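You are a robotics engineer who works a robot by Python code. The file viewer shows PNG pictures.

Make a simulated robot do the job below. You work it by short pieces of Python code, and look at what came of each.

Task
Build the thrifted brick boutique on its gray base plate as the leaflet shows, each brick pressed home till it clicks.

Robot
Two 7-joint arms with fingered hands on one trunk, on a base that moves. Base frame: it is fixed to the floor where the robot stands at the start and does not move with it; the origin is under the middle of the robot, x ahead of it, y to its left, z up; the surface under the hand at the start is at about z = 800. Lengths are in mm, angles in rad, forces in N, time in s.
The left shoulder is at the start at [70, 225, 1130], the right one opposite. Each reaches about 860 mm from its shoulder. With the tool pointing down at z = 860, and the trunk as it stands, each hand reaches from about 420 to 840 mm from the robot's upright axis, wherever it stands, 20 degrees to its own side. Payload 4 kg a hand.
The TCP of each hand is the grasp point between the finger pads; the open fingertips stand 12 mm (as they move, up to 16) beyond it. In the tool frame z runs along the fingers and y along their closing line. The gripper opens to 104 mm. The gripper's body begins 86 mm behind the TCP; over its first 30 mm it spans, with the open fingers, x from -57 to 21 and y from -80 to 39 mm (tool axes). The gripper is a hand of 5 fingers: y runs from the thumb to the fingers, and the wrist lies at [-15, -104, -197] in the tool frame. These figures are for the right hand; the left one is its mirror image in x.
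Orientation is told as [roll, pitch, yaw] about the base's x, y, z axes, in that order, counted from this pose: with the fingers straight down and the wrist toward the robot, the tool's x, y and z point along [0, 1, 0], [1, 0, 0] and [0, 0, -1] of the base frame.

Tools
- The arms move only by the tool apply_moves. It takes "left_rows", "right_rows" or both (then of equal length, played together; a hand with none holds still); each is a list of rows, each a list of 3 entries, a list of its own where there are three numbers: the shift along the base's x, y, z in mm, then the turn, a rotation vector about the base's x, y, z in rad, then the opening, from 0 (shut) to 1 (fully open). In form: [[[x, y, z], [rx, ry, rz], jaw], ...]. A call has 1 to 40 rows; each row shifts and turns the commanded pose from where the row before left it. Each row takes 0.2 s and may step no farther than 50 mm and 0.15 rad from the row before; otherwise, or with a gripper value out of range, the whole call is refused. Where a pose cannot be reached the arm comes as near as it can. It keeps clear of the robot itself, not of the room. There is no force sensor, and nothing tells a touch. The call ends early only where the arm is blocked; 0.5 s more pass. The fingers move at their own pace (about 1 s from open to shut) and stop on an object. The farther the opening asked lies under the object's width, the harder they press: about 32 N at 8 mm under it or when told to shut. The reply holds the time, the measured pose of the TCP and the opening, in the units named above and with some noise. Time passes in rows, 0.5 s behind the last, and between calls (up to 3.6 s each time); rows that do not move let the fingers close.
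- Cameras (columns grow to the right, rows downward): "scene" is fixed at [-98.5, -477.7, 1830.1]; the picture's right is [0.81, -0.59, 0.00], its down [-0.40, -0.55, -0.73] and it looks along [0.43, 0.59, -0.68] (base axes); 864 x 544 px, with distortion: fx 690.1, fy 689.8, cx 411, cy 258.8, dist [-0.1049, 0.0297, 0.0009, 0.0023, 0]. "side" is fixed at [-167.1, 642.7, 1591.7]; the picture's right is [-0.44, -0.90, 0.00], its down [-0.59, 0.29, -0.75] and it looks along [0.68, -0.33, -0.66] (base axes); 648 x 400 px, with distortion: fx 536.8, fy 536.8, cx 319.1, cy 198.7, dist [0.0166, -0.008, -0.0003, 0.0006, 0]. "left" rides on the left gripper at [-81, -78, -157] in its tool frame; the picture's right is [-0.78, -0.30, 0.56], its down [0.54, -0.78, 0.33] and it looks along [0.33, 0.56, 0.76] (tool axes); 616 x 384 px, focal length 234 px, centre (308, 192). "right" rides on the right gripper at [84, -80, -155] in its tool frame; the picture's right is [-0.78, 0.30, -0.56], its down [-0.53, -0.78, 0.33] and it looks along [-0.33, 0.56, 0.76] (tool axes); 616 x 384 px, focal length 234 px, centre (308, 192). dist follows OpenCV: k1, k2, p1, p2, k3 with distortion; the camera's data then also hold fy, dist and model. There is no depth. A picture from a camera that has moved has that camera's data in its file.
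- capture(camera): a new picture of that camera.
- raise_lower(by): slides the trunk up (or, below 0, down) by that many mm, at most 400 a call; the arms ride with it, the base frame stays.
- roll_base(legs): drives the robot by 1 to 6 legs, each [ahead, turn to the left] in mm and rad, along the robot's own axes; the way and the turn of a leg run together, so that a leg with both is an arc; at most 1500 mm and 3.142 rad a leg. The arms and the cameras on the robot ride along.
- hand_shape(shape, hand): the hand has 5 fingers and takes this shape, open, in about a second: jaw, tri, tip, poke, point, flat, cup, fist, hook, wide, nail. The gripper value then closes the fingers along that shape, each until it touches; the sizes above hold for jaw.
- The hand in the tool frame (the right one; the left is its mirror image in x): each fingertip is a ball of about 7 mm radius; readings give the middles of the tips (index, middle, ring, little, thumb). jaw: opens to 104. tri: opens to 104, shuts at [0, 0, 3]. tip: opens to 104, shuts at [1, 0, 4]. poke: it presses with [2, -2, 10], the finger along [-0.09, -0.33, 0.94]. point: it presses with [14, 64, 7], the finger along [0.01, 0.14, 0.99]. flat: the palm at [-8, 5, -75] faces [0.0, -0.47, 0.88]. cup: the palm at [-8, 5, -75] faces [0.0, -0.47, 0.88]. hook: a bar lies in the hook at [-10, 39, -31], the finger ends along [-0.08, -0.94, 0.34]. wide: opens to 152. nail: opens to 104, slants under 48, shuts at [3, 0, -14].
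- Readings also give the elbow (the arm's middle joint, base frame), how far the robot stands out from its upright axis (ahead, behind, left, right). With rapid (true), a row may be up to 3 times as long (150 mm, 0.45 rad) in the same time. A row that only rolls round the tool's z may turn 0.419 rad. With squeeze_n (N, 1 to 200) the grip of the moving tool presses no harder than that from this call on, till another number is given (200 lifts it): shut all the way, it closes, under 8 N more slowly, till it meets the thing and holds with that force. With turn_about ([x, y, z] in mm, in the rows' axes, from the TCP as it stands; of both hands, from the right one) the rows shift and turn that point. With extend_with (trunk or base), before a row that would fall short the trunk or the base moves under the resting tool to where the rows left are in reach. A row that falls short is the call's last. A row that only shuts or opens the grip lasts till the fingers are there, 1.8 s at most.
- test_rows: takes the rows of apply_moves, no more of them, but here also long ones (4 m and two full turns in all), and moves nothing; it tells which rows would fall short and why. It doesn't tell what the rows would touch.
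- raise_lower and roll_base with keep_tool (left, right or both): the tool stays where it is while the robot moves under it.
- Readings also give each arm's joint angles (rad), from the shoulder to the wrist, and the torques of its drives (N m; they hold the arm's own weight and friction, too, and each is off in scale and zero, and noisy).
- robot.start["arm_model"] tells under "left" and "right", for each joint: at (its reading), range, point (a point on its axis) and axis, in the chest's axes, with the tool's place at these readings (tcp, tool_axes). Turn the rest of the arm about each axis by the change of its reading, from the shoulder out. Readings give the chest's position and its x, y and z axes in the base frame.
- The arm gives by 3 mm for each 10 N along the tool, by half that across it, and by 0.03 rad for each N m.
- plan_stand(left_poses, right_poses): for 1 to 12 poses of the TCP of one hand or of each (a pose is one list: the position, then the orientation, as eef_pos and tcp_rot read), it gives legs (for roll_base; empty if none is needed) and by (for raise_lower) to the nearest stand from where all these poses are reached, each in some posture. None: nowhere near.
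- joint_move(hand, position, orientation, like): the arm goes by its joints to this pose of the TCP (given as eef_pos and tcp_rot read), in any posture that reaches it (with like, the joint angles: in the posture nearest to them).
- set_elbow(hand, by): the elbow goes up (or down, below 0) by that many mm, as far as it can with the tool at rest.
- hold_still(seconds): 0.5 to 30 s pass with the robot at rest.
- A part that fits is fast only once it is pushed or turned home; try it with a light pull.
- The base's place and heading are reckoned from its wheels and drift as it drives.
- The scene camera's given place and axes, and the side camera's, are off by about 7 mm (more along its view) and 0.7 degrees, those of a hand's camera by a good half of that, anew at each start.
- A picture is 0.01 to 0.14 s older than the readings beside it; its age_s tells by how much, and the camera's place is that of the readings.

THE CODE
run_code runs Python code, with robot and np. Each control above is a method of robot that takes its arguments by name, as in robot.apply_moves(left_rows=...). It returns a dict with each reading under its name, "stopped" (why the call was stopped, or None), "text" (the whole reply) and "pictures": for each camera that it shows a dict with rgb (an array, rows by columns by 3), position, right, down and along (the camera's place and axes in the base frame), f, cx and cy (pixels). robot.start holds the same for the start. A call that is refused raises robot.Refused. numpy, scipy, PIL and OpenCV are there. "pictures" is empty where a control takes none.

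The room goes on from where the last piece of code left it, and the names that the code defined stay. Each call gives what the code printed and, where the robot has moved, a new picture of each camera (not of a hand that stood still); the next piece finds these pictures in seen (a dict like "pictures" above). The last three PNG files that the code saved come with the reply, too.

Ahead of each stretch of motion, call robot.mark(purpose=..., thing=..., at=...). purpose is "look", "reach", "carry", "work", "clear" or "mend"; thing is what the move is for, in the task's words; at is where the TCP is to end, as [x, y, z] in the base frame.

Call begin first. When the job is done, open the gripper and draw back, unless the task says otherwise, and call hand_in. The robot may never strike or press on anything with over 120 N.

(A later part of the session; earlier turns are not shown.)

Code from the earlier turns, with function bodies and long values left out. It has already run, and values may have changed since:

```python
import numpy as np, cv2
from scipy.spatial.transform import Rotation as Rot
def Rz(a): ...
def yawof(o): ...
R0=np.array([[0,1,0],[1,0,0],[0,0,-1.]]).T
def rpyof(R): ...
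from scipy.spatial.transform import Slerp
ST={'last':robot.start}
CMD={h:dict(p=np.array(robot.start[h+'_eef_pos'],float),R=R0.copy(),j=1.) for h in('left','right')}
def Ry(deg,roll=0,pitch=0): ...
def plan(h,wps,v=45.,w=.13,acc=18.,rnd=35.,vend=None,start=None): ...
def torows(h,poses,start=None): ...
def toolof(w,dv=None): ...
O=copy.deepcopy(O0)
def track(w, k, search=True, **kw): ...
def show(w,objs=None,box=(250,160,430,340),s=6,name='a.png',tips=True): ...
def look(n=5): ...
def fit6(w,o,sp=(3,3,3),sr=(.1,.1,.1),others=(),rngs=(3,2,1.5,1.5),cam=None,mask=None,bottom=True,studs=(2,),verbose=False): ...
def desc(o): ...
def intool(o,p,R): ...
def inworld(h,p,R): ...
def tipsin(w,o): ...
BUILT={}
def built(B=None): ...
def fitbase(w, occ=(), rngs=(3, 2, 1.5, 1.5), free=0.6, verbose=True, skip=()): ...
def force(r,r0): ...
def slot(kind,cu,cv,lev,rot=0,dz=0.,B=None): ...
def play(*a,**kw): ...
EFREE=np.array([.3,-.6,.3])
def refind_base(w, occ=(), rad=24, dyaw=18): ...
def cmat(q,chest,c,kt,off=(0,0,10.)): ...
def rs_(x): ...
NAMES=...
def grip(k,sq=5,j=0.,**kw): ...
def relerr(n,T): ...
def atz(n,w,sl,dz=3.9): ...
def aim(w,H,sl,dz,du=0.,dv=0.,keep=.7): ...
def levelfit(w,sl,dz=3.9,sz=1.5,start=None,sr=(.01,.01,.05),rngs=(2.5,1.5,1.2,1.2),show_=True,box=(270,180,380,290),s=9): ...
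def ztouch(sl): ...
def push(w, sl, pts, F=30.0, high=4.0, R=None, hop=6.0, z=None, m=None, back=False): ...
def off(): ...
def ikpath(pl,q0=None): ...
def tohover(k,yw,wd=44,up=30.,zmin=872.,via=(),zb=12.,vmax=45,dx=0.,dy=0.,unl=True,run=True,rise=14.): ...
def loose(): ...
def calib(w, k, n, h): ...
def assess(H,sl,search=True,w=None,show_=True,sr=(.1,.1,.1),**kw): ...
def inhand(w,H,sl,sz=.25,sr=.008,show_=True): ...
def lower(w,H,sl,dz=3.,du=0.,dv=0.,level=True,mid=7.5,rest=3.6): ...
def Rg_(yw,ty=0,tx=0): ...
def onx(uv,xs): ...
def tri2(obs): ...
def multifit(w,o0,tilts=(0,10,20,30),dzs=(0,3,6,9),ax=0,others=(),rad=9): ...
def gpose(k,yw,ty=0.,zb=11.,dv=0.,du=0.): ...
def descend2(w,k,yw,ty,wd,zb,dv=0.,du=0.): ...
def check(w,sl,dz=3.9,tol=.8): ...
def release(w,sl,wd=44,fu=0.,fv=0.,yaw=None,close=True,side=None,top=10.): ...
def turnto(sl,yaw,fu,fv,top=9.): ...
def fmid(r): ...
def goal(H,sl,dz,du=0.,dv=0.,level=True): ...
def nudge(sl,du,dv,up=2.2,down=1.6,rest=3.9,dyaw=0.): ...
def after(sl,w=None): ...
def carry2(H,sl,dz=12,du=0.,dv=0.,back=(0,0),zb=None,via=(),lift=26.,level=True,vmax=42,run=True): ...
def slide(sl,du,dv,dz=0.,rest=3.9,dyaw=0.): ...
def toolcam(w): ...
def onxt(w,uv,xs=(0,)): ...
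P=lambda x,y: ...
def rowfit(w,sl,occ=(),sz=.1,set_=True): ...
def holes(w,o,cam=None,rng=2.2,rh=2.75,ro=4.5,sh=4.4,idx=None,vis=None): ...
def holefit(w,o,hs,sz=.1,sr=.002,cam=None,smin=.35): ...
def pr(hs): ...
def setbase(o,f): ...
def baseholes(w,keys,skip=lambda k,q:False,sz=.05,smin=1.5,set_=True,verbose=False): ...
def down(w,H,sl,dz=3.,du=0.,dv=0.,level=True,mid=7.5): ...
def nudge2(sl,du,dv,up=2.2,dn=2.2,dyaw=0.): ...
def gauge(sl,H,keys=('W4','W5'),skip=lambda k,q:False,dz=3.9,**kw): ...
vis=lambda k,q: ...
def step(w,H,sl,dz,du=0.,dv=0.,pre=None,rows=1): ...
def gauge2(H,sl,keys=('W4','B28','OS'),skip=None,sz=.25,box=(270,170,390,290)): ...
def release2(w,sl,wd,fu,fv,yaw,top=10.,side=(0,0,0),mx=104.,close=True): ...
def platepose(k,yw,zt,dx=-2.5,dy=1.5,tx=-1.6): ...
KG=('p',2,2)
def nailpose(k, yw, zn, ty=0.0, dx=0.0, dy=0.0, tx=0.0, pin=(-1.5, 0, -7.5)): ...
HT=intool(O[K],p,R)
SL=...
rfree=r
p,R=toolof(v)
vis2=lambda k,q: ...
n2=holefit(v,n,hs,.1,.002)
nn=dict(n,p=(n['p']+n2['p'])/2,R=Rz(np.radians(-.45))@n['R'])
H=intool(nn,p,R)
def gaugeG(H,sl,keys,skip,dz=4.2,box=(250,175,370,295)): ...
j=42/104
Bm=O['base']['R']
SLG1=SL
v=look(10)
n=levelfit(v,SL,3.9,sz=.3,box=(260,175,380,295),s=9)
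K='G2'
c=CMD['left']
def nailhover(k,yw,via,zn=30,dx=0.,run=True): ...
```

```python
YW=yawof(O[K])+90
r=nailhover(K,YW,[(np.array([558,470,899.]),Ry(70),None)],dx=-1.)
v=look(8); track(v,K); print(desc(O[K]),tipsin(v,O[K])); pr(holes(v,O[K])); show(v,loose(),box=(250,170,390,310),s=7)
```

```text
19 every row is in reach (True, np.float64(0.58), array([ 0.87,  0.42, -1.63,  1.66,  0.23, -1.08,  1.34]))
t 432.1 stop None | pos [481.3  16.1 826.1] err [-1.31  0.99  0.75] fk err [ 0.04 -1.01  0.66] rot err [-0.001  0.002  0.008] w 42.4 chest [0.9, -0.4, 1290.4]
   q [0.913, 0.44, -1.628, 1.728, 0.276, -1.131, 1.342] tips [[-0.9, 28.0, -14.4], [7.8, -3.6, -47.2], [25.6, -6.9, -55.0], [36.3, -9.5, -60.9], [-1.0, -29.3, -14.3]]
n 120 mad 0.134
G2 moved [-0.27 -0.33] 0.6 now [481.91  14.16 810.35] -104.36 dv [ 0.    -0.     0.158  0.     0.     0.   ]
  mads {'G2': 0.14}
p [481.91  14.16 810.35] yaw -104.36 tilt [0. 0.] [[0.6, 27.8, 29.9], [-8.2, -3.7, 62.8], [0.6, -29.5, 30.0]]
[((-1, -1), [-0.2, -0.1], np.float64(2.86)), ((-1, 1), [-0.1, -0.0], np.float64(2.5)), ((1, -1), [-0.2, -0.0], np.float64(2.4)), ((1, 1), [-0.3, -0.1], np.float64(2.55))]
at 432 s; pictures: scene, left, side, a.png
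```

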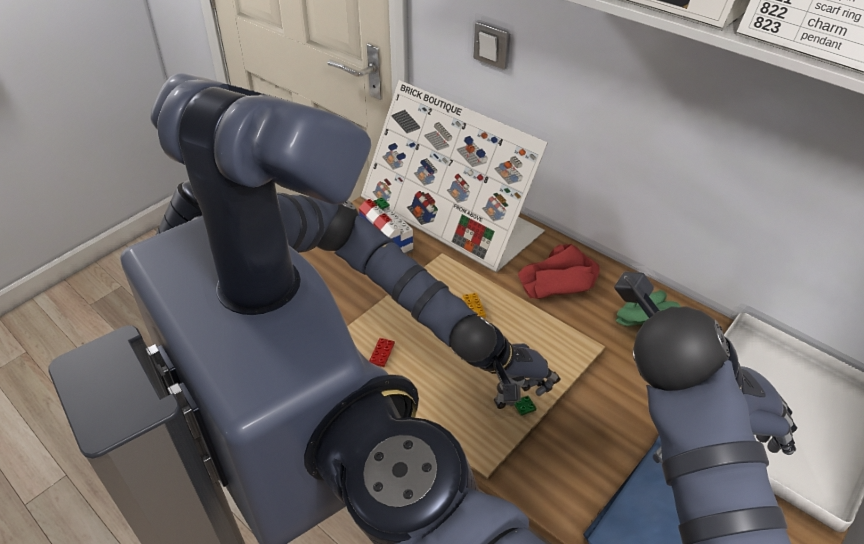

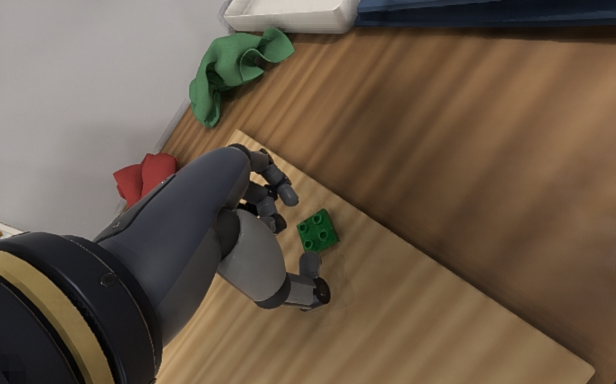

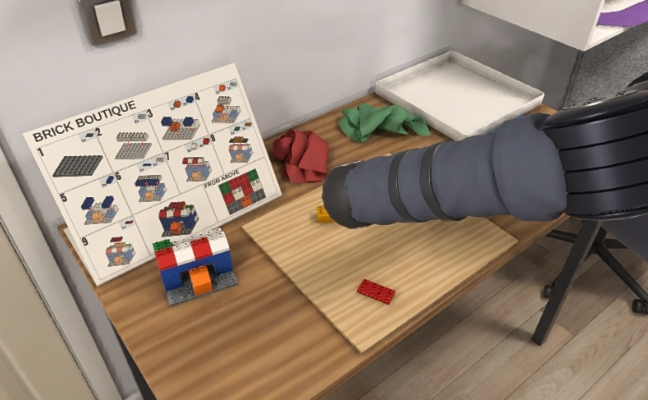

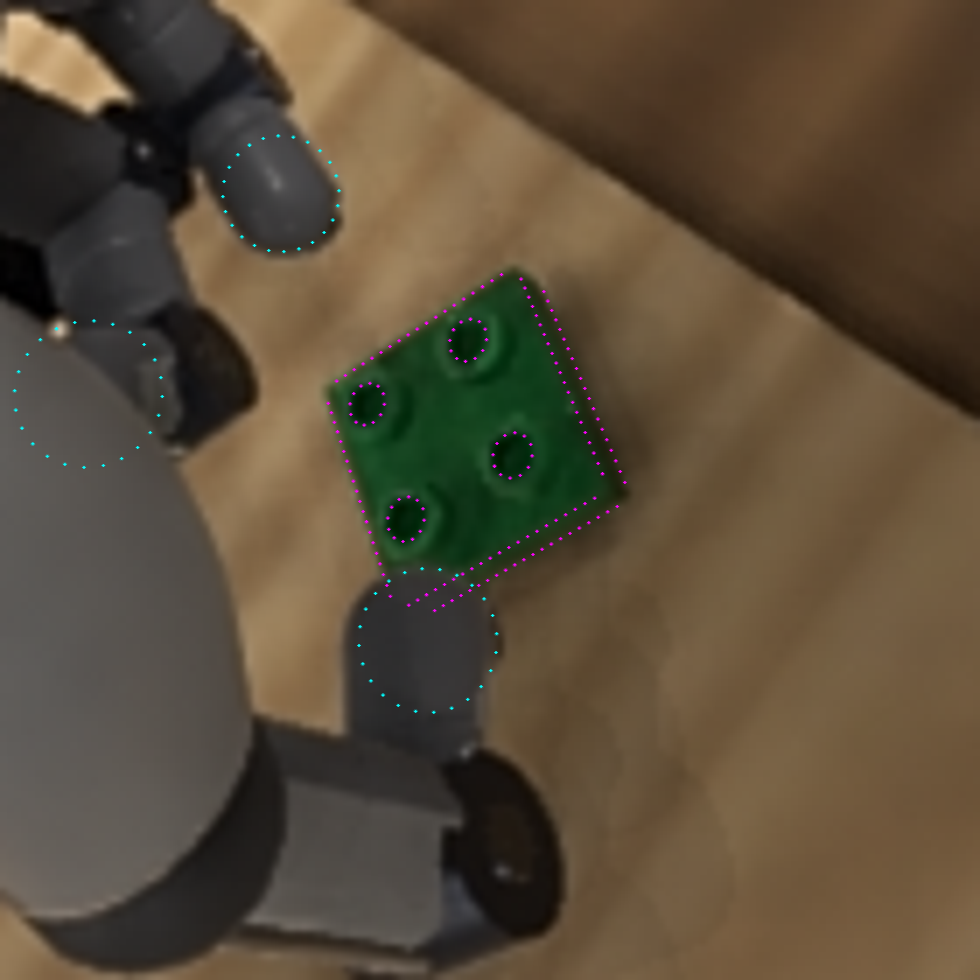

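```python
def nailgrab(k,yw,dx=-1.,zn=5.3):
    global v,rfree
    g,R=nailpose(k,yw,zn,0.,dx=dx,pin=(-1,-.7,-14.5)); e=(toolof(v)[0]-v['cmd']['p'])*.6; gc=g-e; rfree=ST['last']; j=CMD['left']['j']
    r=play(plan('left',[(gc+[0,0,15],R,j),(gc+[0,0,5],None,None),(gc,None,None)],v=10,acc=6,rnd=3,vend=2),squeeze_n=5); F=force(r,rfree); print(F.round(1))
    v=look(8); track(v,k); tp=tipsin(v,O[k]); print(tp); return F,tp
def nailshut(k,dz=0.):
    global v
    c=CMD['left']; q=c['p']+[0,0,dz]
    r=play([(q,c['R'],0.),(q,c['R'],0.)],squeeze_n=5); print(force(r,rfree).round(1)); O[k]['on']='hand'
    w=look(10); w['dv']=v['dv'].copy(); v=w; track(v,k); print(desc(O[k]),tipsin(v,O[k])); pr(holes(v,O[k],rng=3))
    show(v,[O[k]],box=(245,170,385,310),s=7); return intool(O[k],*toolof(v))
YW=yawof(O[K])+90
F_,tp=nailgrab(K,YW)
assert F_[2]>1.5 and tp[0][2]<7.6 and tp[2][2]<8.6
HT=nailshut(K); print(HT['p'])
```

```text
t 433.2 stop None | pos [482.8  13.1 801.8] err [-0.31 -1.22  1.01] fk err [-0.03 -0.75  0.86] rot err [-0.004  0.002  0.006] w 42.4 chest [0.7, -0.3, 1290.5]
   q [0.873, 0.417, -1.634, 1.658, 0.234, -1.089, 1.356] tips [[-0.9, 28.0, -14.4], [7.8, -3.6, -47.2], [25.6, -6.9, -55.0], [36.3, -9.5, -60.9], [-1.0, -29.3, -14.3]]
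[0.3 0.9 1.5]
n 98 mad 0.212
G2 moved [-0.33 -0.7 ] -0.01 now [481.57  13.46 810.35] -104.37 dv [-0.     0.     0.452 -0.     0.     0.   ]
  mads {'G2': 0.21}
[[1.0, 28.9, 5.9], [-7.6, -2.7, 38.8], [1.5, -28.4, 5.9]]
Traceback (most recent call last):
  File "code244", line 14, in <module>
    assert F_[2]>1.5 and tp[0][2]<7.6 and tp[2][2]<8.6
           ^^^^^^^^^^^^^^^^^^^^^^^^^^^^^^^^^^^^^^^^^^^
AssertionError
at 433 s; pictures: scene, left, side
```

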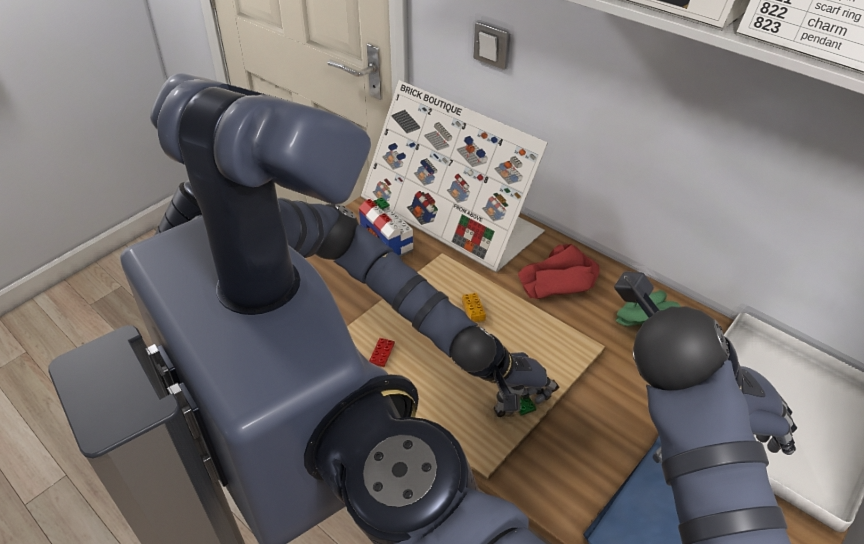

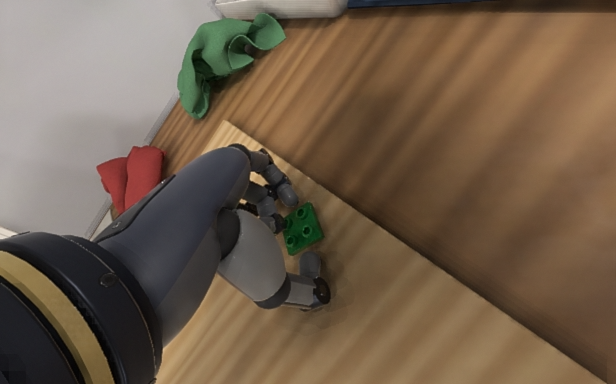

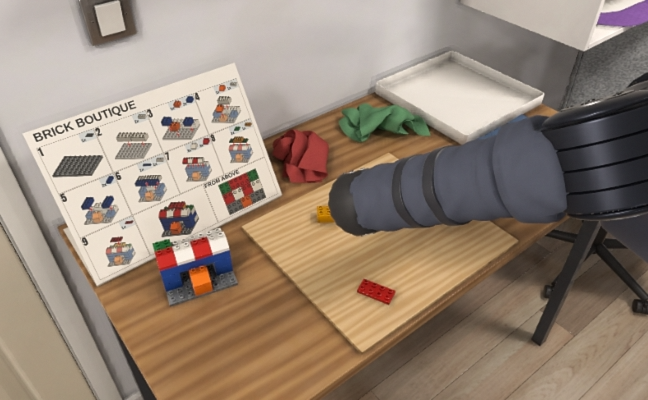

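```python
c=CMD['left']; r=play([(c['p']+[0,0,-1.3],c['R'],c['j'])]); print(force(r,rfree).round(1))
v2=look(4); v2['dv']=v['dv']; v=v2
HT=nailshut(K); print(HT['p'])
```

```text
t 433.6 stop None | pos [483.   13.  801.4] err [-0.11 -1.32  1.91] fk err [ 0.52 -0.57  1.95] rot err [-0.003 -0.     0.007] w 42.4 chest [0.4, -0.2, 1290.5]
   q [0.871, 0.417, -1.632, 1.656, 0.23, -1.087, 1.356] tips [[-0.7, 26.6, -15.2], [7.8, -3.6, -47.2], [25.6, -6.9, -55.0], [36.3, -9.5, -60.9], [-1.0, -29.3, -14.3]]
[1.5 0.4 2.1]
t 434.5 stop None | pos [482.6  13.1 802.1] err [-0.51 -1.22  2.61] fk err [ 0.58 -2.15  2.16] rot err [-0.003 -0.     0.007] w 31.2 chest [0.8, -0.3, 1290.4]
   q [0.871, 0.415, -1.632, 1.656, 0.23, -1.086, 1.356] tips [[-2.7, 19.0, -12.9], [7.8, -3.6, -47.2], [25.6, -6.9, -55.0], [36.3, -9.5, -60.9], [-1.5, -27.6, -14.0]]
[ 2.6 -0.5  2.1]
n 63 mad 0.135
G2 moved [-2.4   0.68] -1.25 now [479.17  14.14 810.35] -105.62 dv [-0.     0.     0.147 -0.    -0.     0.   ]
  mads {'G2': 0.17}
p [479.17  14.14 810.35] yaw -105.62 tilt [0. 0.] [[2.8, 23.3, 4.4], [-7.2, 0.4, 38.6], [2.9, -23.3, 5.4]]
[((-1, -1), [-0.3, 0.1], np.float64(2.09)), ((-1, 1), [0.2, 0.9], np.float64(1.01)), ((1, -1), [-0.1, 0.1], np.float64(2.67)), ((1, 1), [-0.0, -0.1], np.float64(2.39))]
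[ 0.768 -4.191 -8.584]
at 435 s; pictures: scene, left, side, a.png
```

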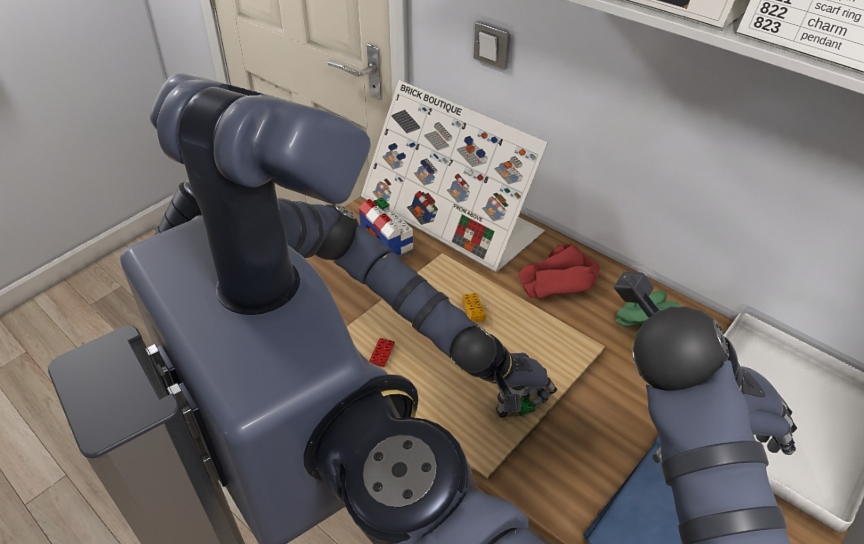

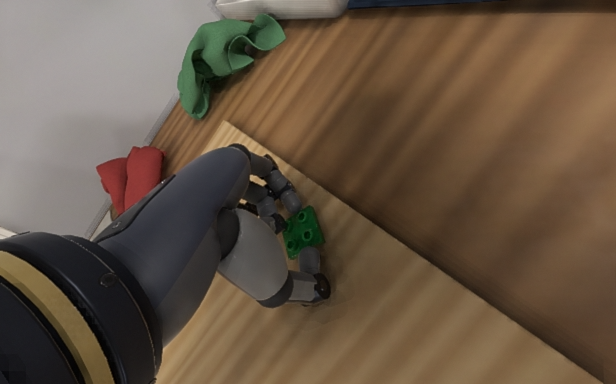

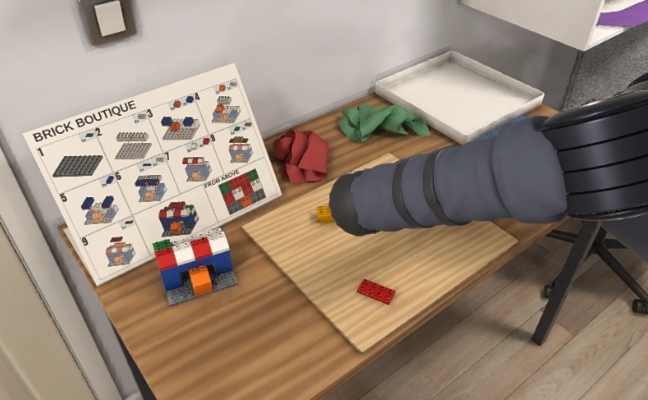

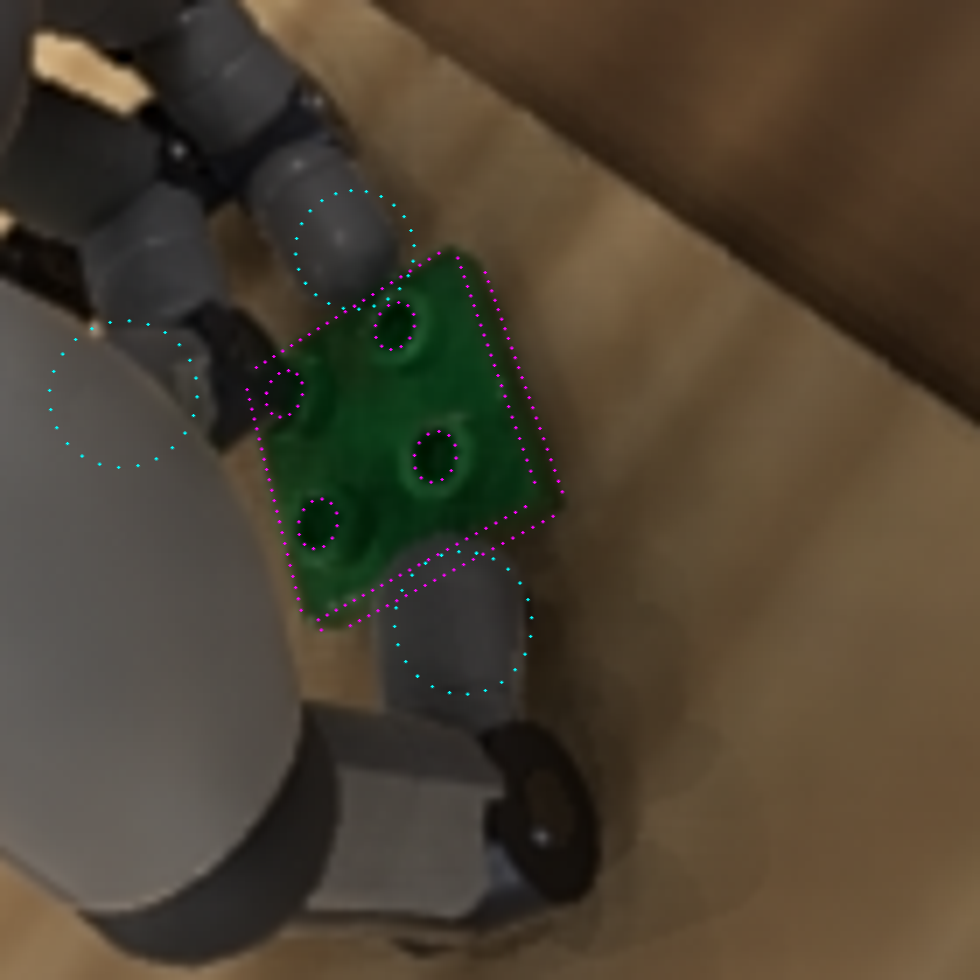

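```python
import inspect
c=CMD['left']
r=play([(c['p'],c['R'],0.)],squeeze_n=5); print(force(r,rfree).round(1))
print(r['text'][:1200])
w=look(10); w['dv']=v['dv'].copy(); v=w; track(v,K); print(desc(O[K]),tipsin(v,O[K])); pr(holes(v,O[K],rng=3))
show(v,[O[K]],box=(245,170,385,310),s=7); HT=intool(O[K],*toolof(v)); print(HT)
```

```text
t 435.2 stop None | pos [482.4  14.3 801.7] err [-0.71 -0.02  2.21] fk err [-0.68 -2.61  2.37] rot err [-0.003  0.002  0.007] w 27.4 chest [0.4, -0.3, 1290.4]
   q [0.871, 0.415, -1.632, 1.658, 0.232, -1.087, 1.356] tips [[-3.0, 16.1, -13.7], [8.0, -4.3, -48.3], [25.5, -7.3, -56.8], [36.0, -7.3, -62.6], [-0.7, -26.3, -15.0]]
[ 1.1 -0.5  1.3]
t: 435.2
left_eef_pos: [482.4, 14.3, 801.7]
left_tcp_rot: [-0.003, 0.001, -0.244]
left_gripper_width: 27.4
left_shape: nail
left_fingertips: [[-3.0, 16.1, -13.7], [8.0, -4.3, -48.3], [25.5, -7.3, -56.8], [36.0, -7.3, -62.6], [-0.7, -26.3, -15.0]]
left_joint angles: [0.871, 0.415, -1.632, 1.658, 0.232, -1.087, 1.356]
left_joint torques: [12.87, 0.63, 6.27, 2.83, -0.45, 0.13, 0.11]
left_elbow: [308.1, 341.0, 1094.0]
right_eef_pos: [381.3, -330.5, 1214.4]
right_tcp_rot: [0.001, 0.0, -0.352]
right_gripper_width: 103.5
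right_shape: jaw
right_fingertips: [[6.1, 57.8, 3.6], [-11.1, 58.7, 3.5], [-28.0, 58.6, -0.2], [-42.8, 57.3, -19.0], [0.9, -59.0, 2.1]]
right_joint angles: [1.822, 1.484, -1.285, 2.45, -1.77, 1.717, -1.902]
right_joint torques: [7.74, -2.51, 4.41, -5.48, -0.76, 0.06, 0.16]
right_elbow: [116.4, -551.8, 1308.2]
left joints allow a turn about the tool's z of: [0.873, -2.094]
trunk travel left (down, up): [-786.0, 154.0]
robot x, y, heading: [0.8, -1.5, -0.0]
stands out: [540.0, 270.0, 403.0, 620.0]
chest position: [0.4, -0.3, 1290.4]
chest axes: [[1.0, 0.0, 0.0004], [0.0, 1.0, 0.0], [-0.0004, 0.0, 1.0]]
n 61 mad 0.152
G2 moved [-2.1   1.21] -1.5 now [477.07  15.35 810.35] -107.12 dv [ 0.     0.     0.246 -0.     0.     0.   ]
  mads {'G2': 0.17}
p [477.07  15.35 810.35] yaw -107.12 tilt [0. 0.] [[2.9, 22.6, 5.5], [-7.1, 1.6, 40.1], [2.9, -19.9, 6.9]]
[((-1, -1), [-0.2, -0.0], np.float64(2.65)), ((-1, 1), [0.2, -0.3], np.float64(1.35)), ((1, -1), [-0.0, -0.0], np.float64(2.43)), ((1, 1), [-0.0, -0.0], np.float64(2.71))]
{'kind': ('p', 2, 2), 'p': array([ 1.182, -6.272, -8.151]), 'R': array([[-0.999, -0.054, -0.005],
       [-0.054,  0.999, -0.001],
       [ 0.005, -0.001, -1.   ]])}
at 435 s; pictures: scene, left, side, a.png
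```

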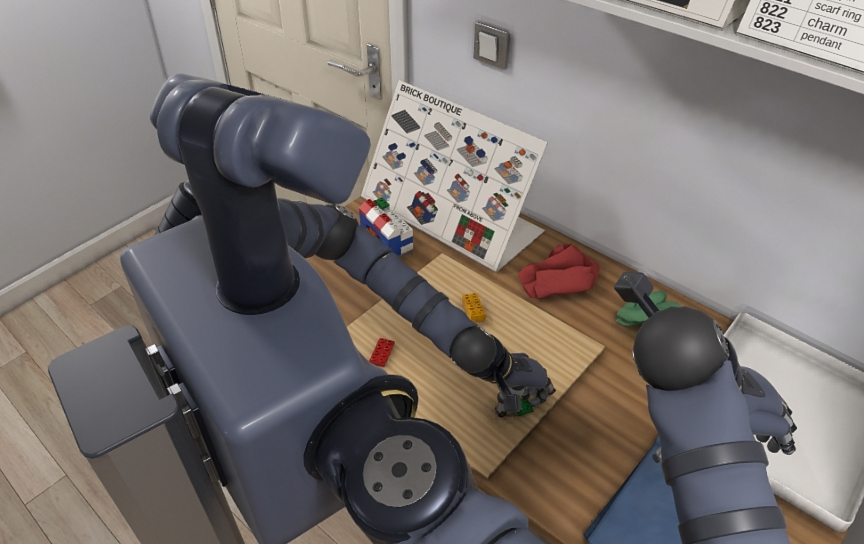

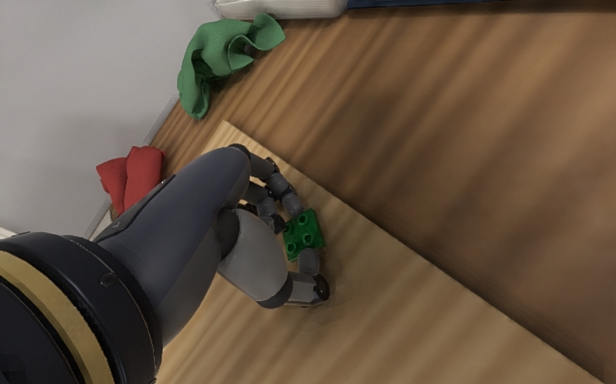

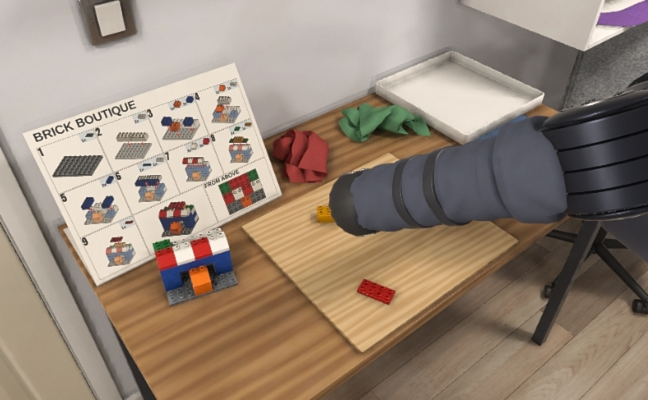

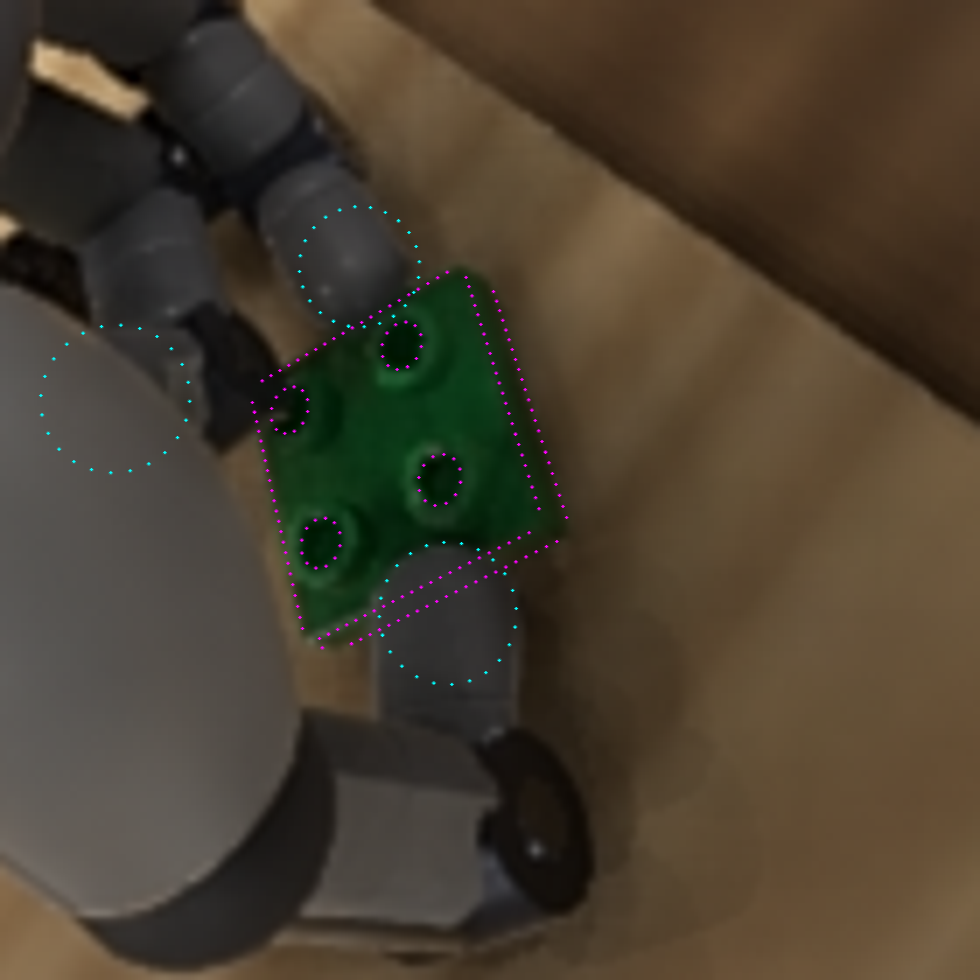

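```python
c=CMD['left']; p0=c['p'].copy(); R_=c['R'].copy()
robot.mark(purpose='carry',thing=NAMES[K],at=[float(a) for a in slot(KG,3,2,3,90)['p']+[0,0,-5]])
r=play([(p0+[0,0,5],R_,0.),(p0+[0,0,13],R_,0.)],squeeze_n=5); O[K]['on']='hand'
w=look(10); p,R=toolof(w); oh=inworld(HT,p,R)
n=fit6(w,oh,sp=(2,2,1.5),sr=(.06,.06,.08),rngs=(3,2,1.5,1.2)); H1=intool(n,p,R); print(H1, desc(n)); pr(holes(w,n,rng=2))
show(w,[n],box=(245,170,385,310),s=7)
print(SLG1, slot(*SLG1))
```

```text
t 436.1 stop None | pos [483.1  13.3 814.3] err [-0.01 -1.02  1.81] fk err [ 0.47 -0.29 -0.29] rot err [-0.001  0.     0.007] w 26.6 chest [0.9, -0.4, 1289.9]
   q [0.899, 0.426, -1.641, 1.689, 0.255, -1.11, 1.36] tips [[-2.8, 17.7, -12.9], [7.1, -3.3, -55.9], [24.8, -6.1, -62.9], [37.0, -6.7, -68.8], [-2.1, -26.1, -15.1]]
{'kind': ('p', 2, 2), 'p': array([ 0.636, -5.407, -7.344]), 'R': array([[-0.998, -0.028, -0.047],
       [-0.028,  1.   ,  0.001],
       [ 0.047,  0.003, -0.999]])} p [478.05  15.46 820.37] yaw -105.55 tilt [-0.25  2.57] sd [0.46 0.56 0.94 0.86 1.11 0.57] mad 0.15 n 95
[((-1, -1), [-0.6, 0.2], np.float64(1.54)), ((-1, 1), [-0.1, -0.0], np.float64(2.15)), ((1, -1), [-0.0, -0.1], np.float64(2.57)), ((1, 1), [0.1, -0.0], np.float64(2.22))]
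(('p', 2, 2), -3, 2, 3, 90) {'kind': ('p', 2, 2), 'p': array([567.877, 598.387, 865.376]), 'R': array([[ 0.999,  0.047,  0.   ],
       [-0.047,  0.999,  0.   ],
       [ 0.   ,  0.   ,  1.   ]])}
at 436 s; pictures: scene, left, side, a.png
```

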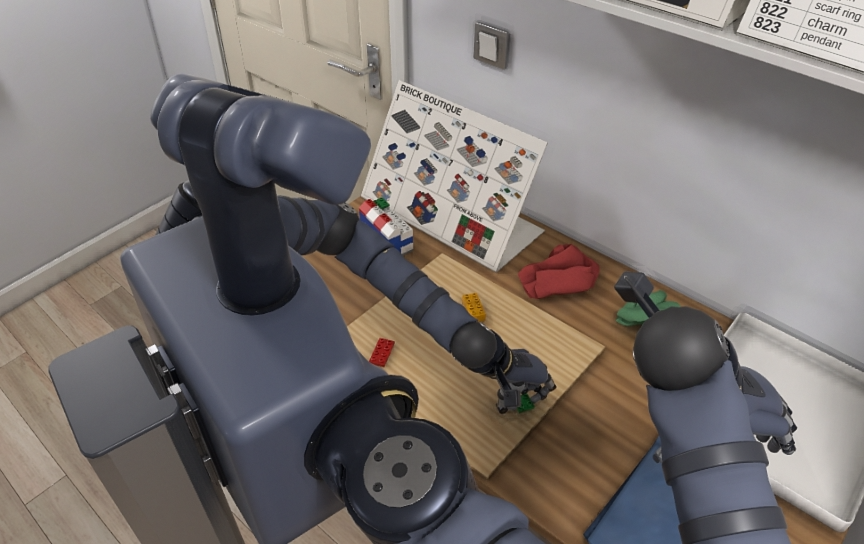

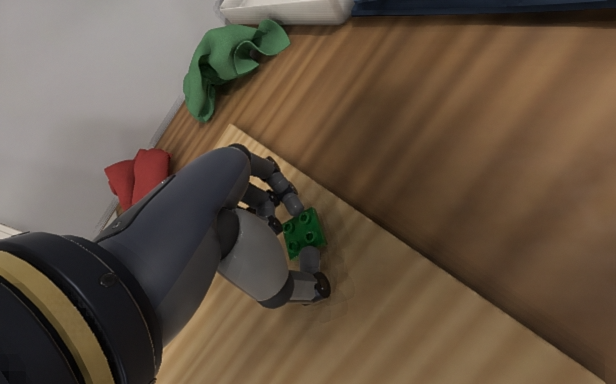

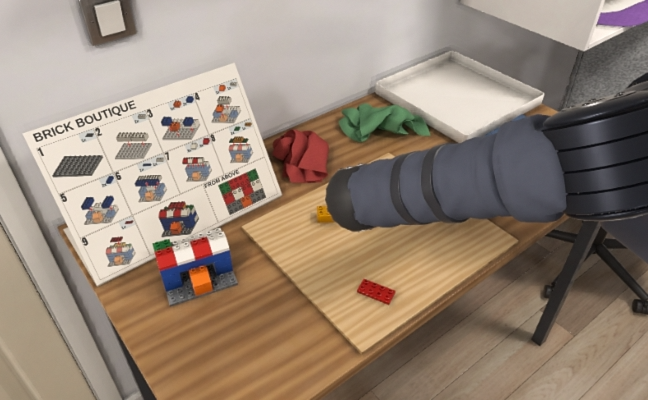

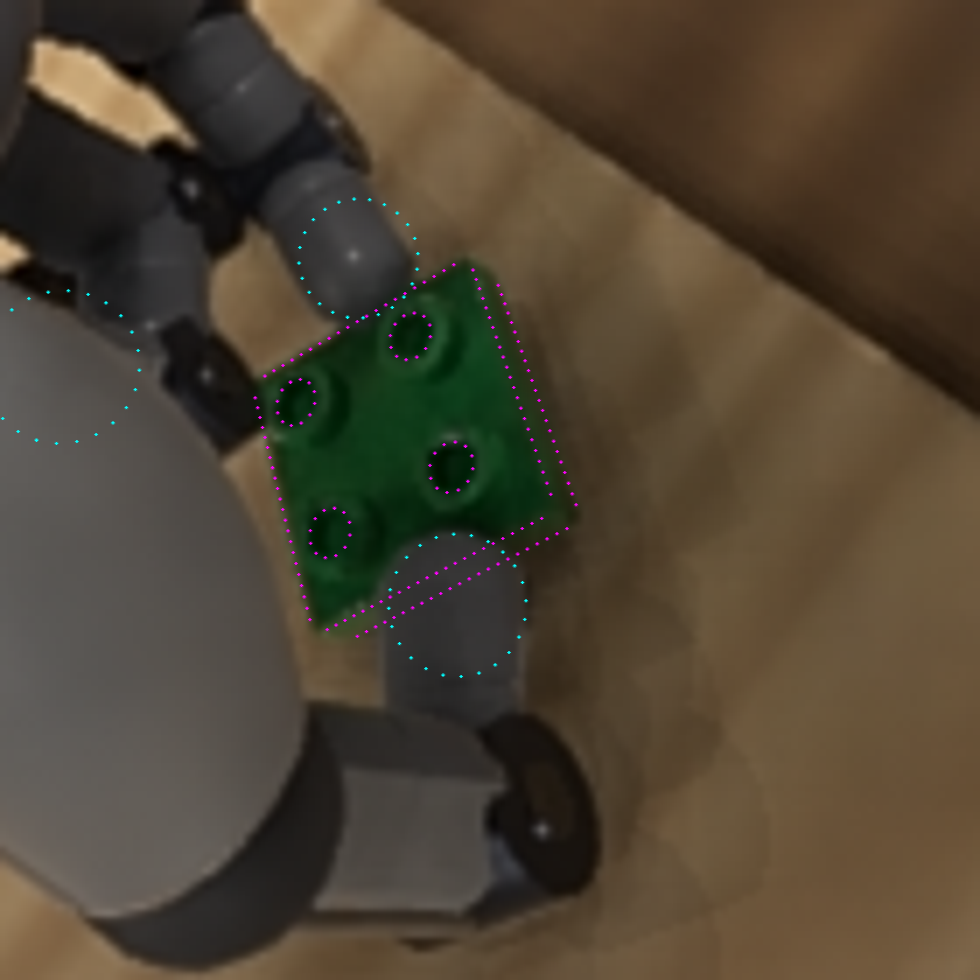

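```python
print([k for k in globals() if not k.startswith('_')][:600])
SLG2=(KG,3,2,3,90)
H2=dict(H1); 
# temper the uncertain tilt: half of what the edge fit gives
Rn=np.diag([-1.,1,-1]); rv=Rot.from_matrix(H1['R']@Rn.T).as_rotvec(); print(np.degrees(rv))
g,Rg=goal(H1,SLG2,12,0,3.5,level=False); print(g,np.degrees(rpyof(Rg)))
for k in ['WS2','RS1','RS2','WS1']: print(k,BUILT[k])
```

```text
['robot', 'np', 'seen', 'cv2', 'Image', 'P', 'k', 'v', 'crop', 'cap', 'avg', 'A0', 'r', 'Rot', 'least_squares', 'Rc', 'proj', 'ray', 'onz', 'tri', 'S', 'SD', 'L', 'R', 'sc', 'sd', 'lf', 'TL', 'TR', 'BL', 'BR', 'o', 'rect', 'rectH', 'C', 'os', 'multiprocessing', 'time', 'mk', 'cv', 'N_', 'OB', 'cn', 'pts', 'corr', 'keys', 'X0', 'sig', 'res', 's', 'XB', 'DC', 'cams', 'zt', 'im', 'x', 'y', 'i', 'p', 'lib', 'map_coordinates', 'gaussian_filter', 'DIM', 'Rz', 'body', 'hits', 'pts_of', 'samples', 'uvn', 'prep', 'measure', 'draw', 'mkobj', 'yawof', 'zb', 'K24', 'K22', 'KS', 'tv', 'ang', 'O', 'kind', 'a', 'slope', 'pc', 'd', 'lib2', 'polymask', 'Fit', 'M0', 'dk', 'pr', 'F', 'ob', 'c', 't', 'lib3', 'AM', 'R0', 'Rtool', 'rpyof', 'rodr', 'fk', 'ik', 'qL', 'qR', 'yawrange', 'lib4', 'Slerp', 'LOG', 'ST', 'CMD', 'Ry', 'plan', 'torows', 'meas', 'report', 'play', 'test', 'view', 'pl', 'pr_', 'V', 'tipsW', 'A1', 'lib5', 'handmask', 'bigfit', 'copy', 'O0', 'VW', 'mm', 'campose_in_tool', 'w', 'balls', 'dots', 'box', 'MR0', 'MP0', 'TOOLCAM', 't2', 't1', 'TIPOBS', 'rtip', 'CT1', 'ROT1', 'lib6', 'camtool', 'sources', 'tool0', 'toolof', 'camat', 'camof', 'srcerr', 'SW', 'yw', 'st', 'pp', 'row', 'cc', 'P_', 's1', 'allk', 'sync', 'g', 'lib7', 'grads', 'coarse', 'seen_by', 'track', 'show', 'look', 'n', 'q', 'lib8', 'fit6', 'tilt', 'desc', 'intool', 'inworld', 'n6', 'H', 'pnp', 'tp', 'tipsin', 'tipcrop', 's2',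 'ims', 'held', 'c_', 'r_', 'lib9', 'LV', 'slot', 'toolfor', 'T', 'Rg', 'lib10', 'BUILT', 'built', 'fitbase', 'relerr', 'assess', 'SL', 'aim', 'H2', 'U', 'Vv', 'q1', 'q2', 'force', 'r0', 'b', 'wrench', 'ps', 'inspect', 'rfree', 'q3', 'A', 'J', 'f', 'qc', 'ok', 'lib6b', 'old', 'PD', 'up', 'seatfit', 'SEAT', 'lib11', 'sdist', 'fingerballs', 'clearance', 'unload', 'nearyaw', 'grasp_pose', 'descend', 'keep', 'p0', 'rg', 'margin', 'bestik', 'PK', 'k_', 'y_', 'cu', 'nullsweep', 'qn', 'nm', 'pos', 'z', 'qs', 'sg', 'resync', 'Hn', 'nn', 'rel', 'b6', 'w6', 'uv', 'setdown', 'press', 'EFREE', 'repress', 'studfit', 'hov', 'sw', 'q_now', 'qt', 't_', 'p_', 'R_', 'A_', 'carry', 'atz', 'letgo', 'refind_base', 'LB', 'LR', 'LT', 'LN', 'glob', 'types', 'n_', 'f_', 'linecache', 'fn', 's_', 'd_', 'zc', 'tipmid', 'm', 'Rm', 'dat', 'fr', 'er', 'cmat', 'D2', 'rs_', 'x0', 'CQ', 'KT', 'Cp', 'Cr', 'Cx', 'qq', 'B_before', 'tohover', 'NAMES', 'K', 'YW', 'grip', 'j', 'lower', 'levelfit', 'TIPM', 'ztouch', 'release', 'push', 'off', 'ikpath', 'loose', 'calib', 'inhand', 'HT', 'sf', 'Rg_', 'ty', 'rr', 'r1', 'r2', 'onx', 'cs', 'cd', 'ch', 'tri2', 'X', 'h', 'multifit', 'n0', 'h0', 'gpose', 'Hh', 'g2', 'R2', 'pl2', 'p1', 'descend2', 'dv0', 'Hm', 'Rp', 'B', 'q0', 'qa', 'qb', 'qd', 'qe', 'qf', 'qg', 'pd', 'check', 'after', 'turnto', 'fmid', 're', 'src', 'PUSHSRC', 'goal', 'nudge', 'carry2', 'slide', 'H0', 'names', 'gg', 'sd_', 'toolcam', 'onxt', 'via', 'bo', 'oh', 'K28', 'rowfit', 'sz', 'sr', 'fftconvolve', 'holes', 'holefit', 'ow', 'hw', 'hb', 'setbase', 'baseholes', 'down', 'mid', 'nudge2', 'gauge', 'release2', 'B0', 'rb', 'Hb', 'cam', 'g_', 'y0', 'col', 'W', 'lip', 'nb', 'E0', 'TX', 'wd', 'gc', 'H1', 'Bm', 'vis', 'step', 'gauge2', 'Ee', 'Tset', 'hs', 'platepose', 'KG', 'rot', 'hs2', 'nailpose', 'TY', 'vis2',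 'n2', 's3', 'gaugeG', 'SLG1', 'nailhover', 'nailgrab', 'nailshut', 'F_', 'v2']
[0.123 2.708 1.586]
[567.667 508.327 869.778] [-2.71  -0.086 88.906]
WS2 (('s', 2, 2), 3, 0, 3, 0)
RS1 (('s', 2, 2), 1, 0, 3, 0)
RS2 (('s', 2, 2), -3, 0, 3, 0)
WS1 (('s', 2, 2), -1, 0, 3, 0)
at 436 s; pictures: none, as the robot has not moved
```

```python
rv2=rv*[1,.6,1]; H2=dict(H1); H2['R']=Rot.from_rotvec(rv2).as_matrix()@Rn
SL=SLG2; c=CMD['left']; g,Rg=goal(H2,SL,12,0,3.5,level=False)
sl_=Slerp([0,1],Rot.from_matrix([c['R']@R0.T,Rg@R0.T])); Rf=lambda t:sl_(t).as_matrix()@R0
d=(g-c['p'])*[1,1,0]; d/=np.linalg.norm(d)
pl=plan('left',[(c['p']+[0,0,20],None,None),(np.r_[(c['p']+d*50)[:2],855],Rf(.12),None),(np.r_[(g-d*110)[:2],897],Rg,None),(np.r_[g[:2]+[2,0],892],Rg,None),(g+[0,0,7],None,None),(g,None,None)],v=42,acc=9,rnd=14,vend=4)
t=robot.test_rows(left_rows=torows('left',pl[:40]))['text']; print(len(pl),ikpath(pl),t[:200])
for a in pl: print(a[0].round(0),np.degrees(rpyof(a[1])).round(0))
if 'every row' in t and len(pl)<=40:
    r=play(pl,squeeze_n=5); rfree=r
```

```text
23 (True, np.float64(0.25), array([ 0.89,  0.86, -1.13,  1.18,  0.58, -1.49,  1.94])) every row is in reach
left fingertips at the last pose, as now bent (base frame): [[570.0, 525.0, 883.0], [557.0, 505.0, 926.0], [540.0, 503.0, 932.0], [528.0, 502.0, 938.0], [568.0, 482.0, 885.0]]
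[483.  14. 819.] [  0.   0. -14.]
[483.  16. 831.] [ -0.  -0. -14.]
[486.  32. 840.] [ -0.  -0. -10.]
[490.  54. 851.] [-0. -0. -4.]
[495.  82. 857.] [-0. -0.  3.]
[499. 109. 861.] [-0. -0. 10.]
[504. 135. 864.] [-0. -0. 17.]
[508. 162. 867.] [-1. -0. 25.]
[513. 189. 871.] [-1. -0. 32.]
[518. 216. 874.] [-1. -0. 39.]
[522. 242. 877.] [-1. -0. 46.]
[527. 269. 881.] [-1. -0. 54.]
[531. 296. 884.] [-1. -0. 61.]
[536. 323. 887.] [-1. -0. 68.]
[540. 349. 891.] [-1. -0. 75.]
[545. 376. 894.] [-2. -0. 83.]
[550. 405. 897.] [-2. -0. 89.]
[557. 443. 895.] [-2. -0. 89.]
[563. 474. 894.] [-2. -0. 89.]
[568. 498. 892.] [-2. -0. 89.]
[569. 508. 884.] [-2. -0. 89.]
[568. 508. 874.] [-2. -0. 89.]
[568. 508. 870.] [-2. -0. 89.]
t 441.0 stop None | pos [567.9 508.5 870.2] err [0.37 0.17 0.44] fk err [ 0.32 -2.56  0.77] rot err [ 0.004 -0.001  0.002] w 25.7 chest [0.4, -1.2, 1290.1]
   q [0.887, 0.862, -1.134, 1.182, 0.576, -1.492, 1.944] tips [[-2.8, 17.7, -12.9], [7.9, -2.3, -57.1], [24.6, -5.7, -63.9], [37.0, -6.3, -68.5], [-0.2, -24.5, -13.9]]
at 441 s; pictures: scene, left, side
```

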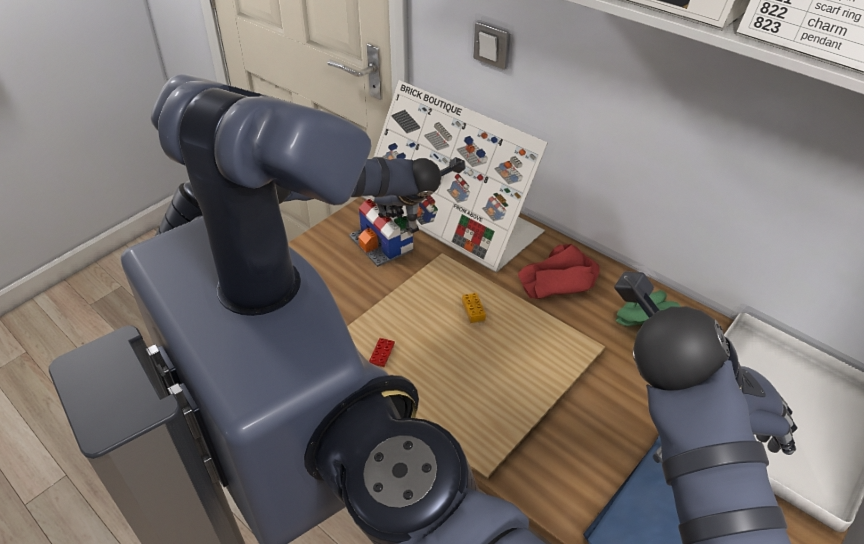

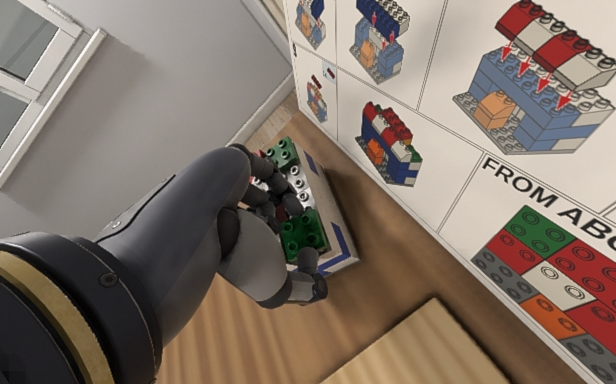

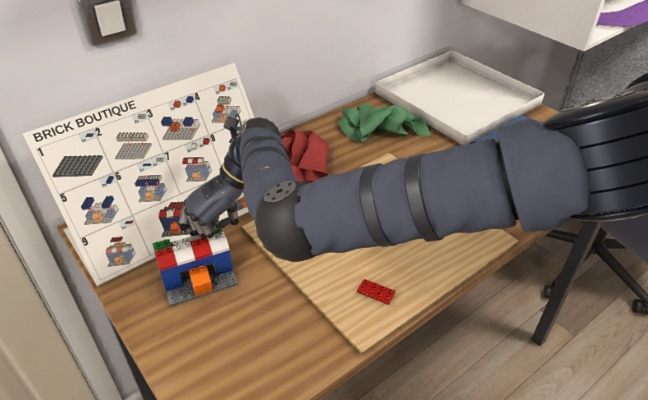

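```python
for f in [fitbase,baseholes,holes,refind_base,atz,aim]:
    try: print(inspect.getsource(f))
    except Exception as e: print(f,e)
print(BUILT)
v=look(10); p,R=toolof(v); oh=inworld(H2,p,R); G1o=slot(*SLG1,dz=3.9)
print(desc(O['base']))
fitbase(v,[oh,G1o],free=3); fitbase(v,[oh,G1o],free=1.5); print(desc(O['base']))
p,R=toolof(v); oh=inworld(H2,p,R)
n=fit6(v,oh,sp=(1.5,1.5,.6),sr=(.04,.04,.04),others=built(),rngs=(2,1.5,1.2)); H3=intool(n,p,R); print(H3,desc(n)); relerr(n,slot(*SL)); pr(holes(v,n,rng=2))
show(v,[n,O['base'],G1o]+built(),box=(240,125,390,300),s=6,tips=False)
```

```text
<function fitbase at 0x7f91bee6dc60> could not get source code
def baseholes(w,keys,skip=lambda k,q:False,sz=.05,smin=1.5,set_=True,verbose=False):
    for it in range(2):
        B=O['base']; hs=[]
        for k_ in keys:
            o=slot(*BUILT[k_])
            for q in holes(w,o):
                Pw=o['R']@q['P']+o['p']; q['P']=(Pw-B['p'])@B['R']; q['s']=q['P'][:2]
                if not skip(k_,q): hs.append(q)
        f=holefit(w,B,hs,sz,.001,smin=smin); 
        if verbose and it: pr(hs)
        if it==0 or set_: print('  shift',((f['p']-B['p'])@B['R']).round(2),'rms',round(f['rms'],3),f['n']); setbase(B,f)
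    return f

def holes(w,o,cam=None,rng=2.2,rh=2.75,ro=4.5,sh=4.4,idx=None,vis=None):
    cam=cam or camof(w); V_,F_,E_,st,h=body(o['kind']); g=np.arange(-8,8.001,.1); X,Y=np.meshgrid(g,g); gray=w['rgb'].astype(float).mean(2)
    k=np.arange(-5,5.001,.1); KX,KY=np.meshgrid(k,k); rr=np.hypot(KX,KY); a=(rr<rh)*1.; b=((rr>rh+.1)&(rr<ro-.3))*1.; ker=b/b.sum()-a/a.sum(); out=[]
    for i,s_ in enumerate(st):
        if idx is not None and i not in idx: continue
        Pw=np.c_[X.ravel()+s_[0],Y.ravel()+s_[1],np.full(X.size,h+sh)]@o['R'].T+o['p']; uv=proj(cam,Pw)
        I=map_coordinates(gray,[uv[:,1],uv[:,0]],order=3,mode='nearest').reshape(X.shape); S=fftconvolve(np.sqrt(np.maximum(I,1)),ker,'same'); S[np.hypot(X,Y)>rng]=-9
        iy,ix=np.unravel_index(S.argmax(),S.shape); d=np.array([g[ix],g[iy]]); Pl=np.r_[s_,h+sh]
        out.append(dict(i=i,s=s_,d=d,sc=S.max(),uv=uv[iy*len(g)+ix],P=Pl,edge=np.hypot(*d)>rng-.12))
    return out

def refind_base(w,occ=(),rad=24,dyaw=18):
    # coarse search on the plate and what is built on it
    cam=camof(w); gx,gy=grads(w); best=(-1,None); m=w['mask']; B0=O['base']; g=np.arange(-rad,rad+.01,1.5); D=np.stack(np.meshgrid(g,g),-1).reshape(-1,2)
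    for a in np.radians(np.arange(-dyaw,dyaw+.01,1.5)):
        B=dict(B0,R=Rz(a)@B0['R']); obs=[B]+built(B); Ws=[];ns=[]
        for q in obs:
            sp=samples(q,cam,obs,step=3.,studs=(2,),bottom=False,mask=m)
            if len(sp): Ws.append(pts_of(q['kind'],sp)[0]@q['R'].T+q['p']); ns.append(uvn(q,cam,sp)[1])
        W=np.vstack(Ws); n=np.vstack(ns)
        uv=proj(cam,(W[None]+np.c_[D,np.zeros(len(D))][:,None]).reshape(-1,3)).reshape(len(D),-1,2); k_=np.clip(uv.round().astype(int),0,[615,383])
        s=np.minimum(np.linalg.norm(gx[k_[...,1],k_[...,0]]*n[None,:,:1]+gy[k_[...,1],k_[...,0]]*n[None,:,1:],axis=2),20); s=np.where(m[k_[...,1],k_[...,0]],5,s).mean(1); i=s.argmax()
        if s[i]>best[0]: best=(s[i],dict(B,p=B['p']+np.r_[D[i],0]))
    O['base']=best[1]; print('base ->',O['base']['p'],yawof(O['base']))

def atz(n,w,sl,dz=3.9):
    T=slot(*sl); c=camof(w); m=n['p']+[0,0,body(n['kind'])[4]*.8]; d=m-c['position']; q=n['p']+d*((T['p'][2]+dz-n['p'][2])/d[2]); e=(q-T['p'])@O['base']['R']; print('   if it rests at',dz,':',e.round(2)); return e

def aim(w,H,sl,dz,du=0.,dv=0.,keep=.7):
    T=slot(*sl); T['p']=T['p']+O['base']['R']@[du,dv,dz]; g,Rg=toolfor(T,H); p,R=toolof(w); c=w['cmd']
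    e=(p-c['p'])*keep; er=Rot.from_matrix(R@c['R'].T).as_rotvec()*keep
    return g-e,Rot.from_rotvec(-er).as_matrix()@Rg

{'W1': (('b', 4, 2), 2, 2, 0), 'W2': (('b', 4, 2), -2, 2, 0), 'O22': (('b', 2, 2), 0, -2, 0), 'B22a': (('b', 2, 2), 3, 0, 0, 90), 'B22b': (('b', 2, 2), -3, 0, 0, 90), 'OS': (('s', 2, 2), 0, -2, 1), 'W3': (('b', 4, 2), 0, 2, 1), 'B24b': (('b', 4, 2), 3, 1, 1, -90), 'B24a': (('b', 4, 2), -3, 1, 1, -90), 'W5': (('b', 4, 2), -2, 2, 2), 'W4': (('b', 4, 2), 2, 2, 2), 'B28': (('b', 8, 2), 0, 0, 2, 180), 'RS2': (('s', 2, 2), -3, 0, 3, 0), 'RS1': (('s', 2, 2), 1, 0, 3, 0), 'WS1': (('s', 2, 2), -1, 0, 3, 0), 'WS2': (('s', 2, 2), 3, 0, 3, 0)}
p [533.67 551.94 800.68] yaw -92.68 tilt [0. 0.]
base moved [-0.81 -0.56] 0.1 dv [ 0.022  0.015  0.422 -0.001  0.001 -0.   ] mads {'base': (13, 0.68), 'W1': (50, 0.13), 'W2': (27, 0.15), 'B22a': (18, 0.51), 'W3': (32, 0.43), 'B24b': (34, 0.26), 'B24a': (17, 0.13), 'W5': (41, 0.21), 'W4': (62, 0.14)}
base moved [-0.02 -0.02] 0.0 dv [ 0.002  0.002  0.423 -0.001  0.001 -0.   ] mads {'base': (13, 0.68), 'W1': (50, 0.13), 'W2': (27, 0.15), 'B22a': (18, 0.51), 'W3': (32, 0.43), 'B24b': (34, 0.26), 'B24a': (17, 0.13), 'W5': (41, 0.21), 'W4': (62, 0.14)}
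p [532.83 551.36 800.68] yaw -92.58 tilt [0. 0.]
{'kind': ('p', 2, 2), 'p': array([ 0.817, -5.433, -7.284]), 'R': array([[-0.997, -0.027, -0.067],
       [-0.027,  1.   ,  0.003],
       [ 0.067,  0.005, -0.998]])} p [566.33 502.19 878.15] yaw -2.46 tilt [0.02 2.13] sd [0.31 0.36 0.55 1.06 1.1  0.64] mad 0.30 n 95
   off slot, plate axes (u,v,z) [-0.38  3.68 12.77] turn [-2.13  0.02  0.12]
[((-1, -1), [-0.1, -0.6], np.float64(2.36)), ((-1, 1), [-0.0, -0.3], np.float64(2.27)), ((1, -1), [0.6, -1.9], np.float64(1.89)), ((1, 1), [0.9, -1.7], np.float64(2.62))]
at 441 s; pictures: a.png
```

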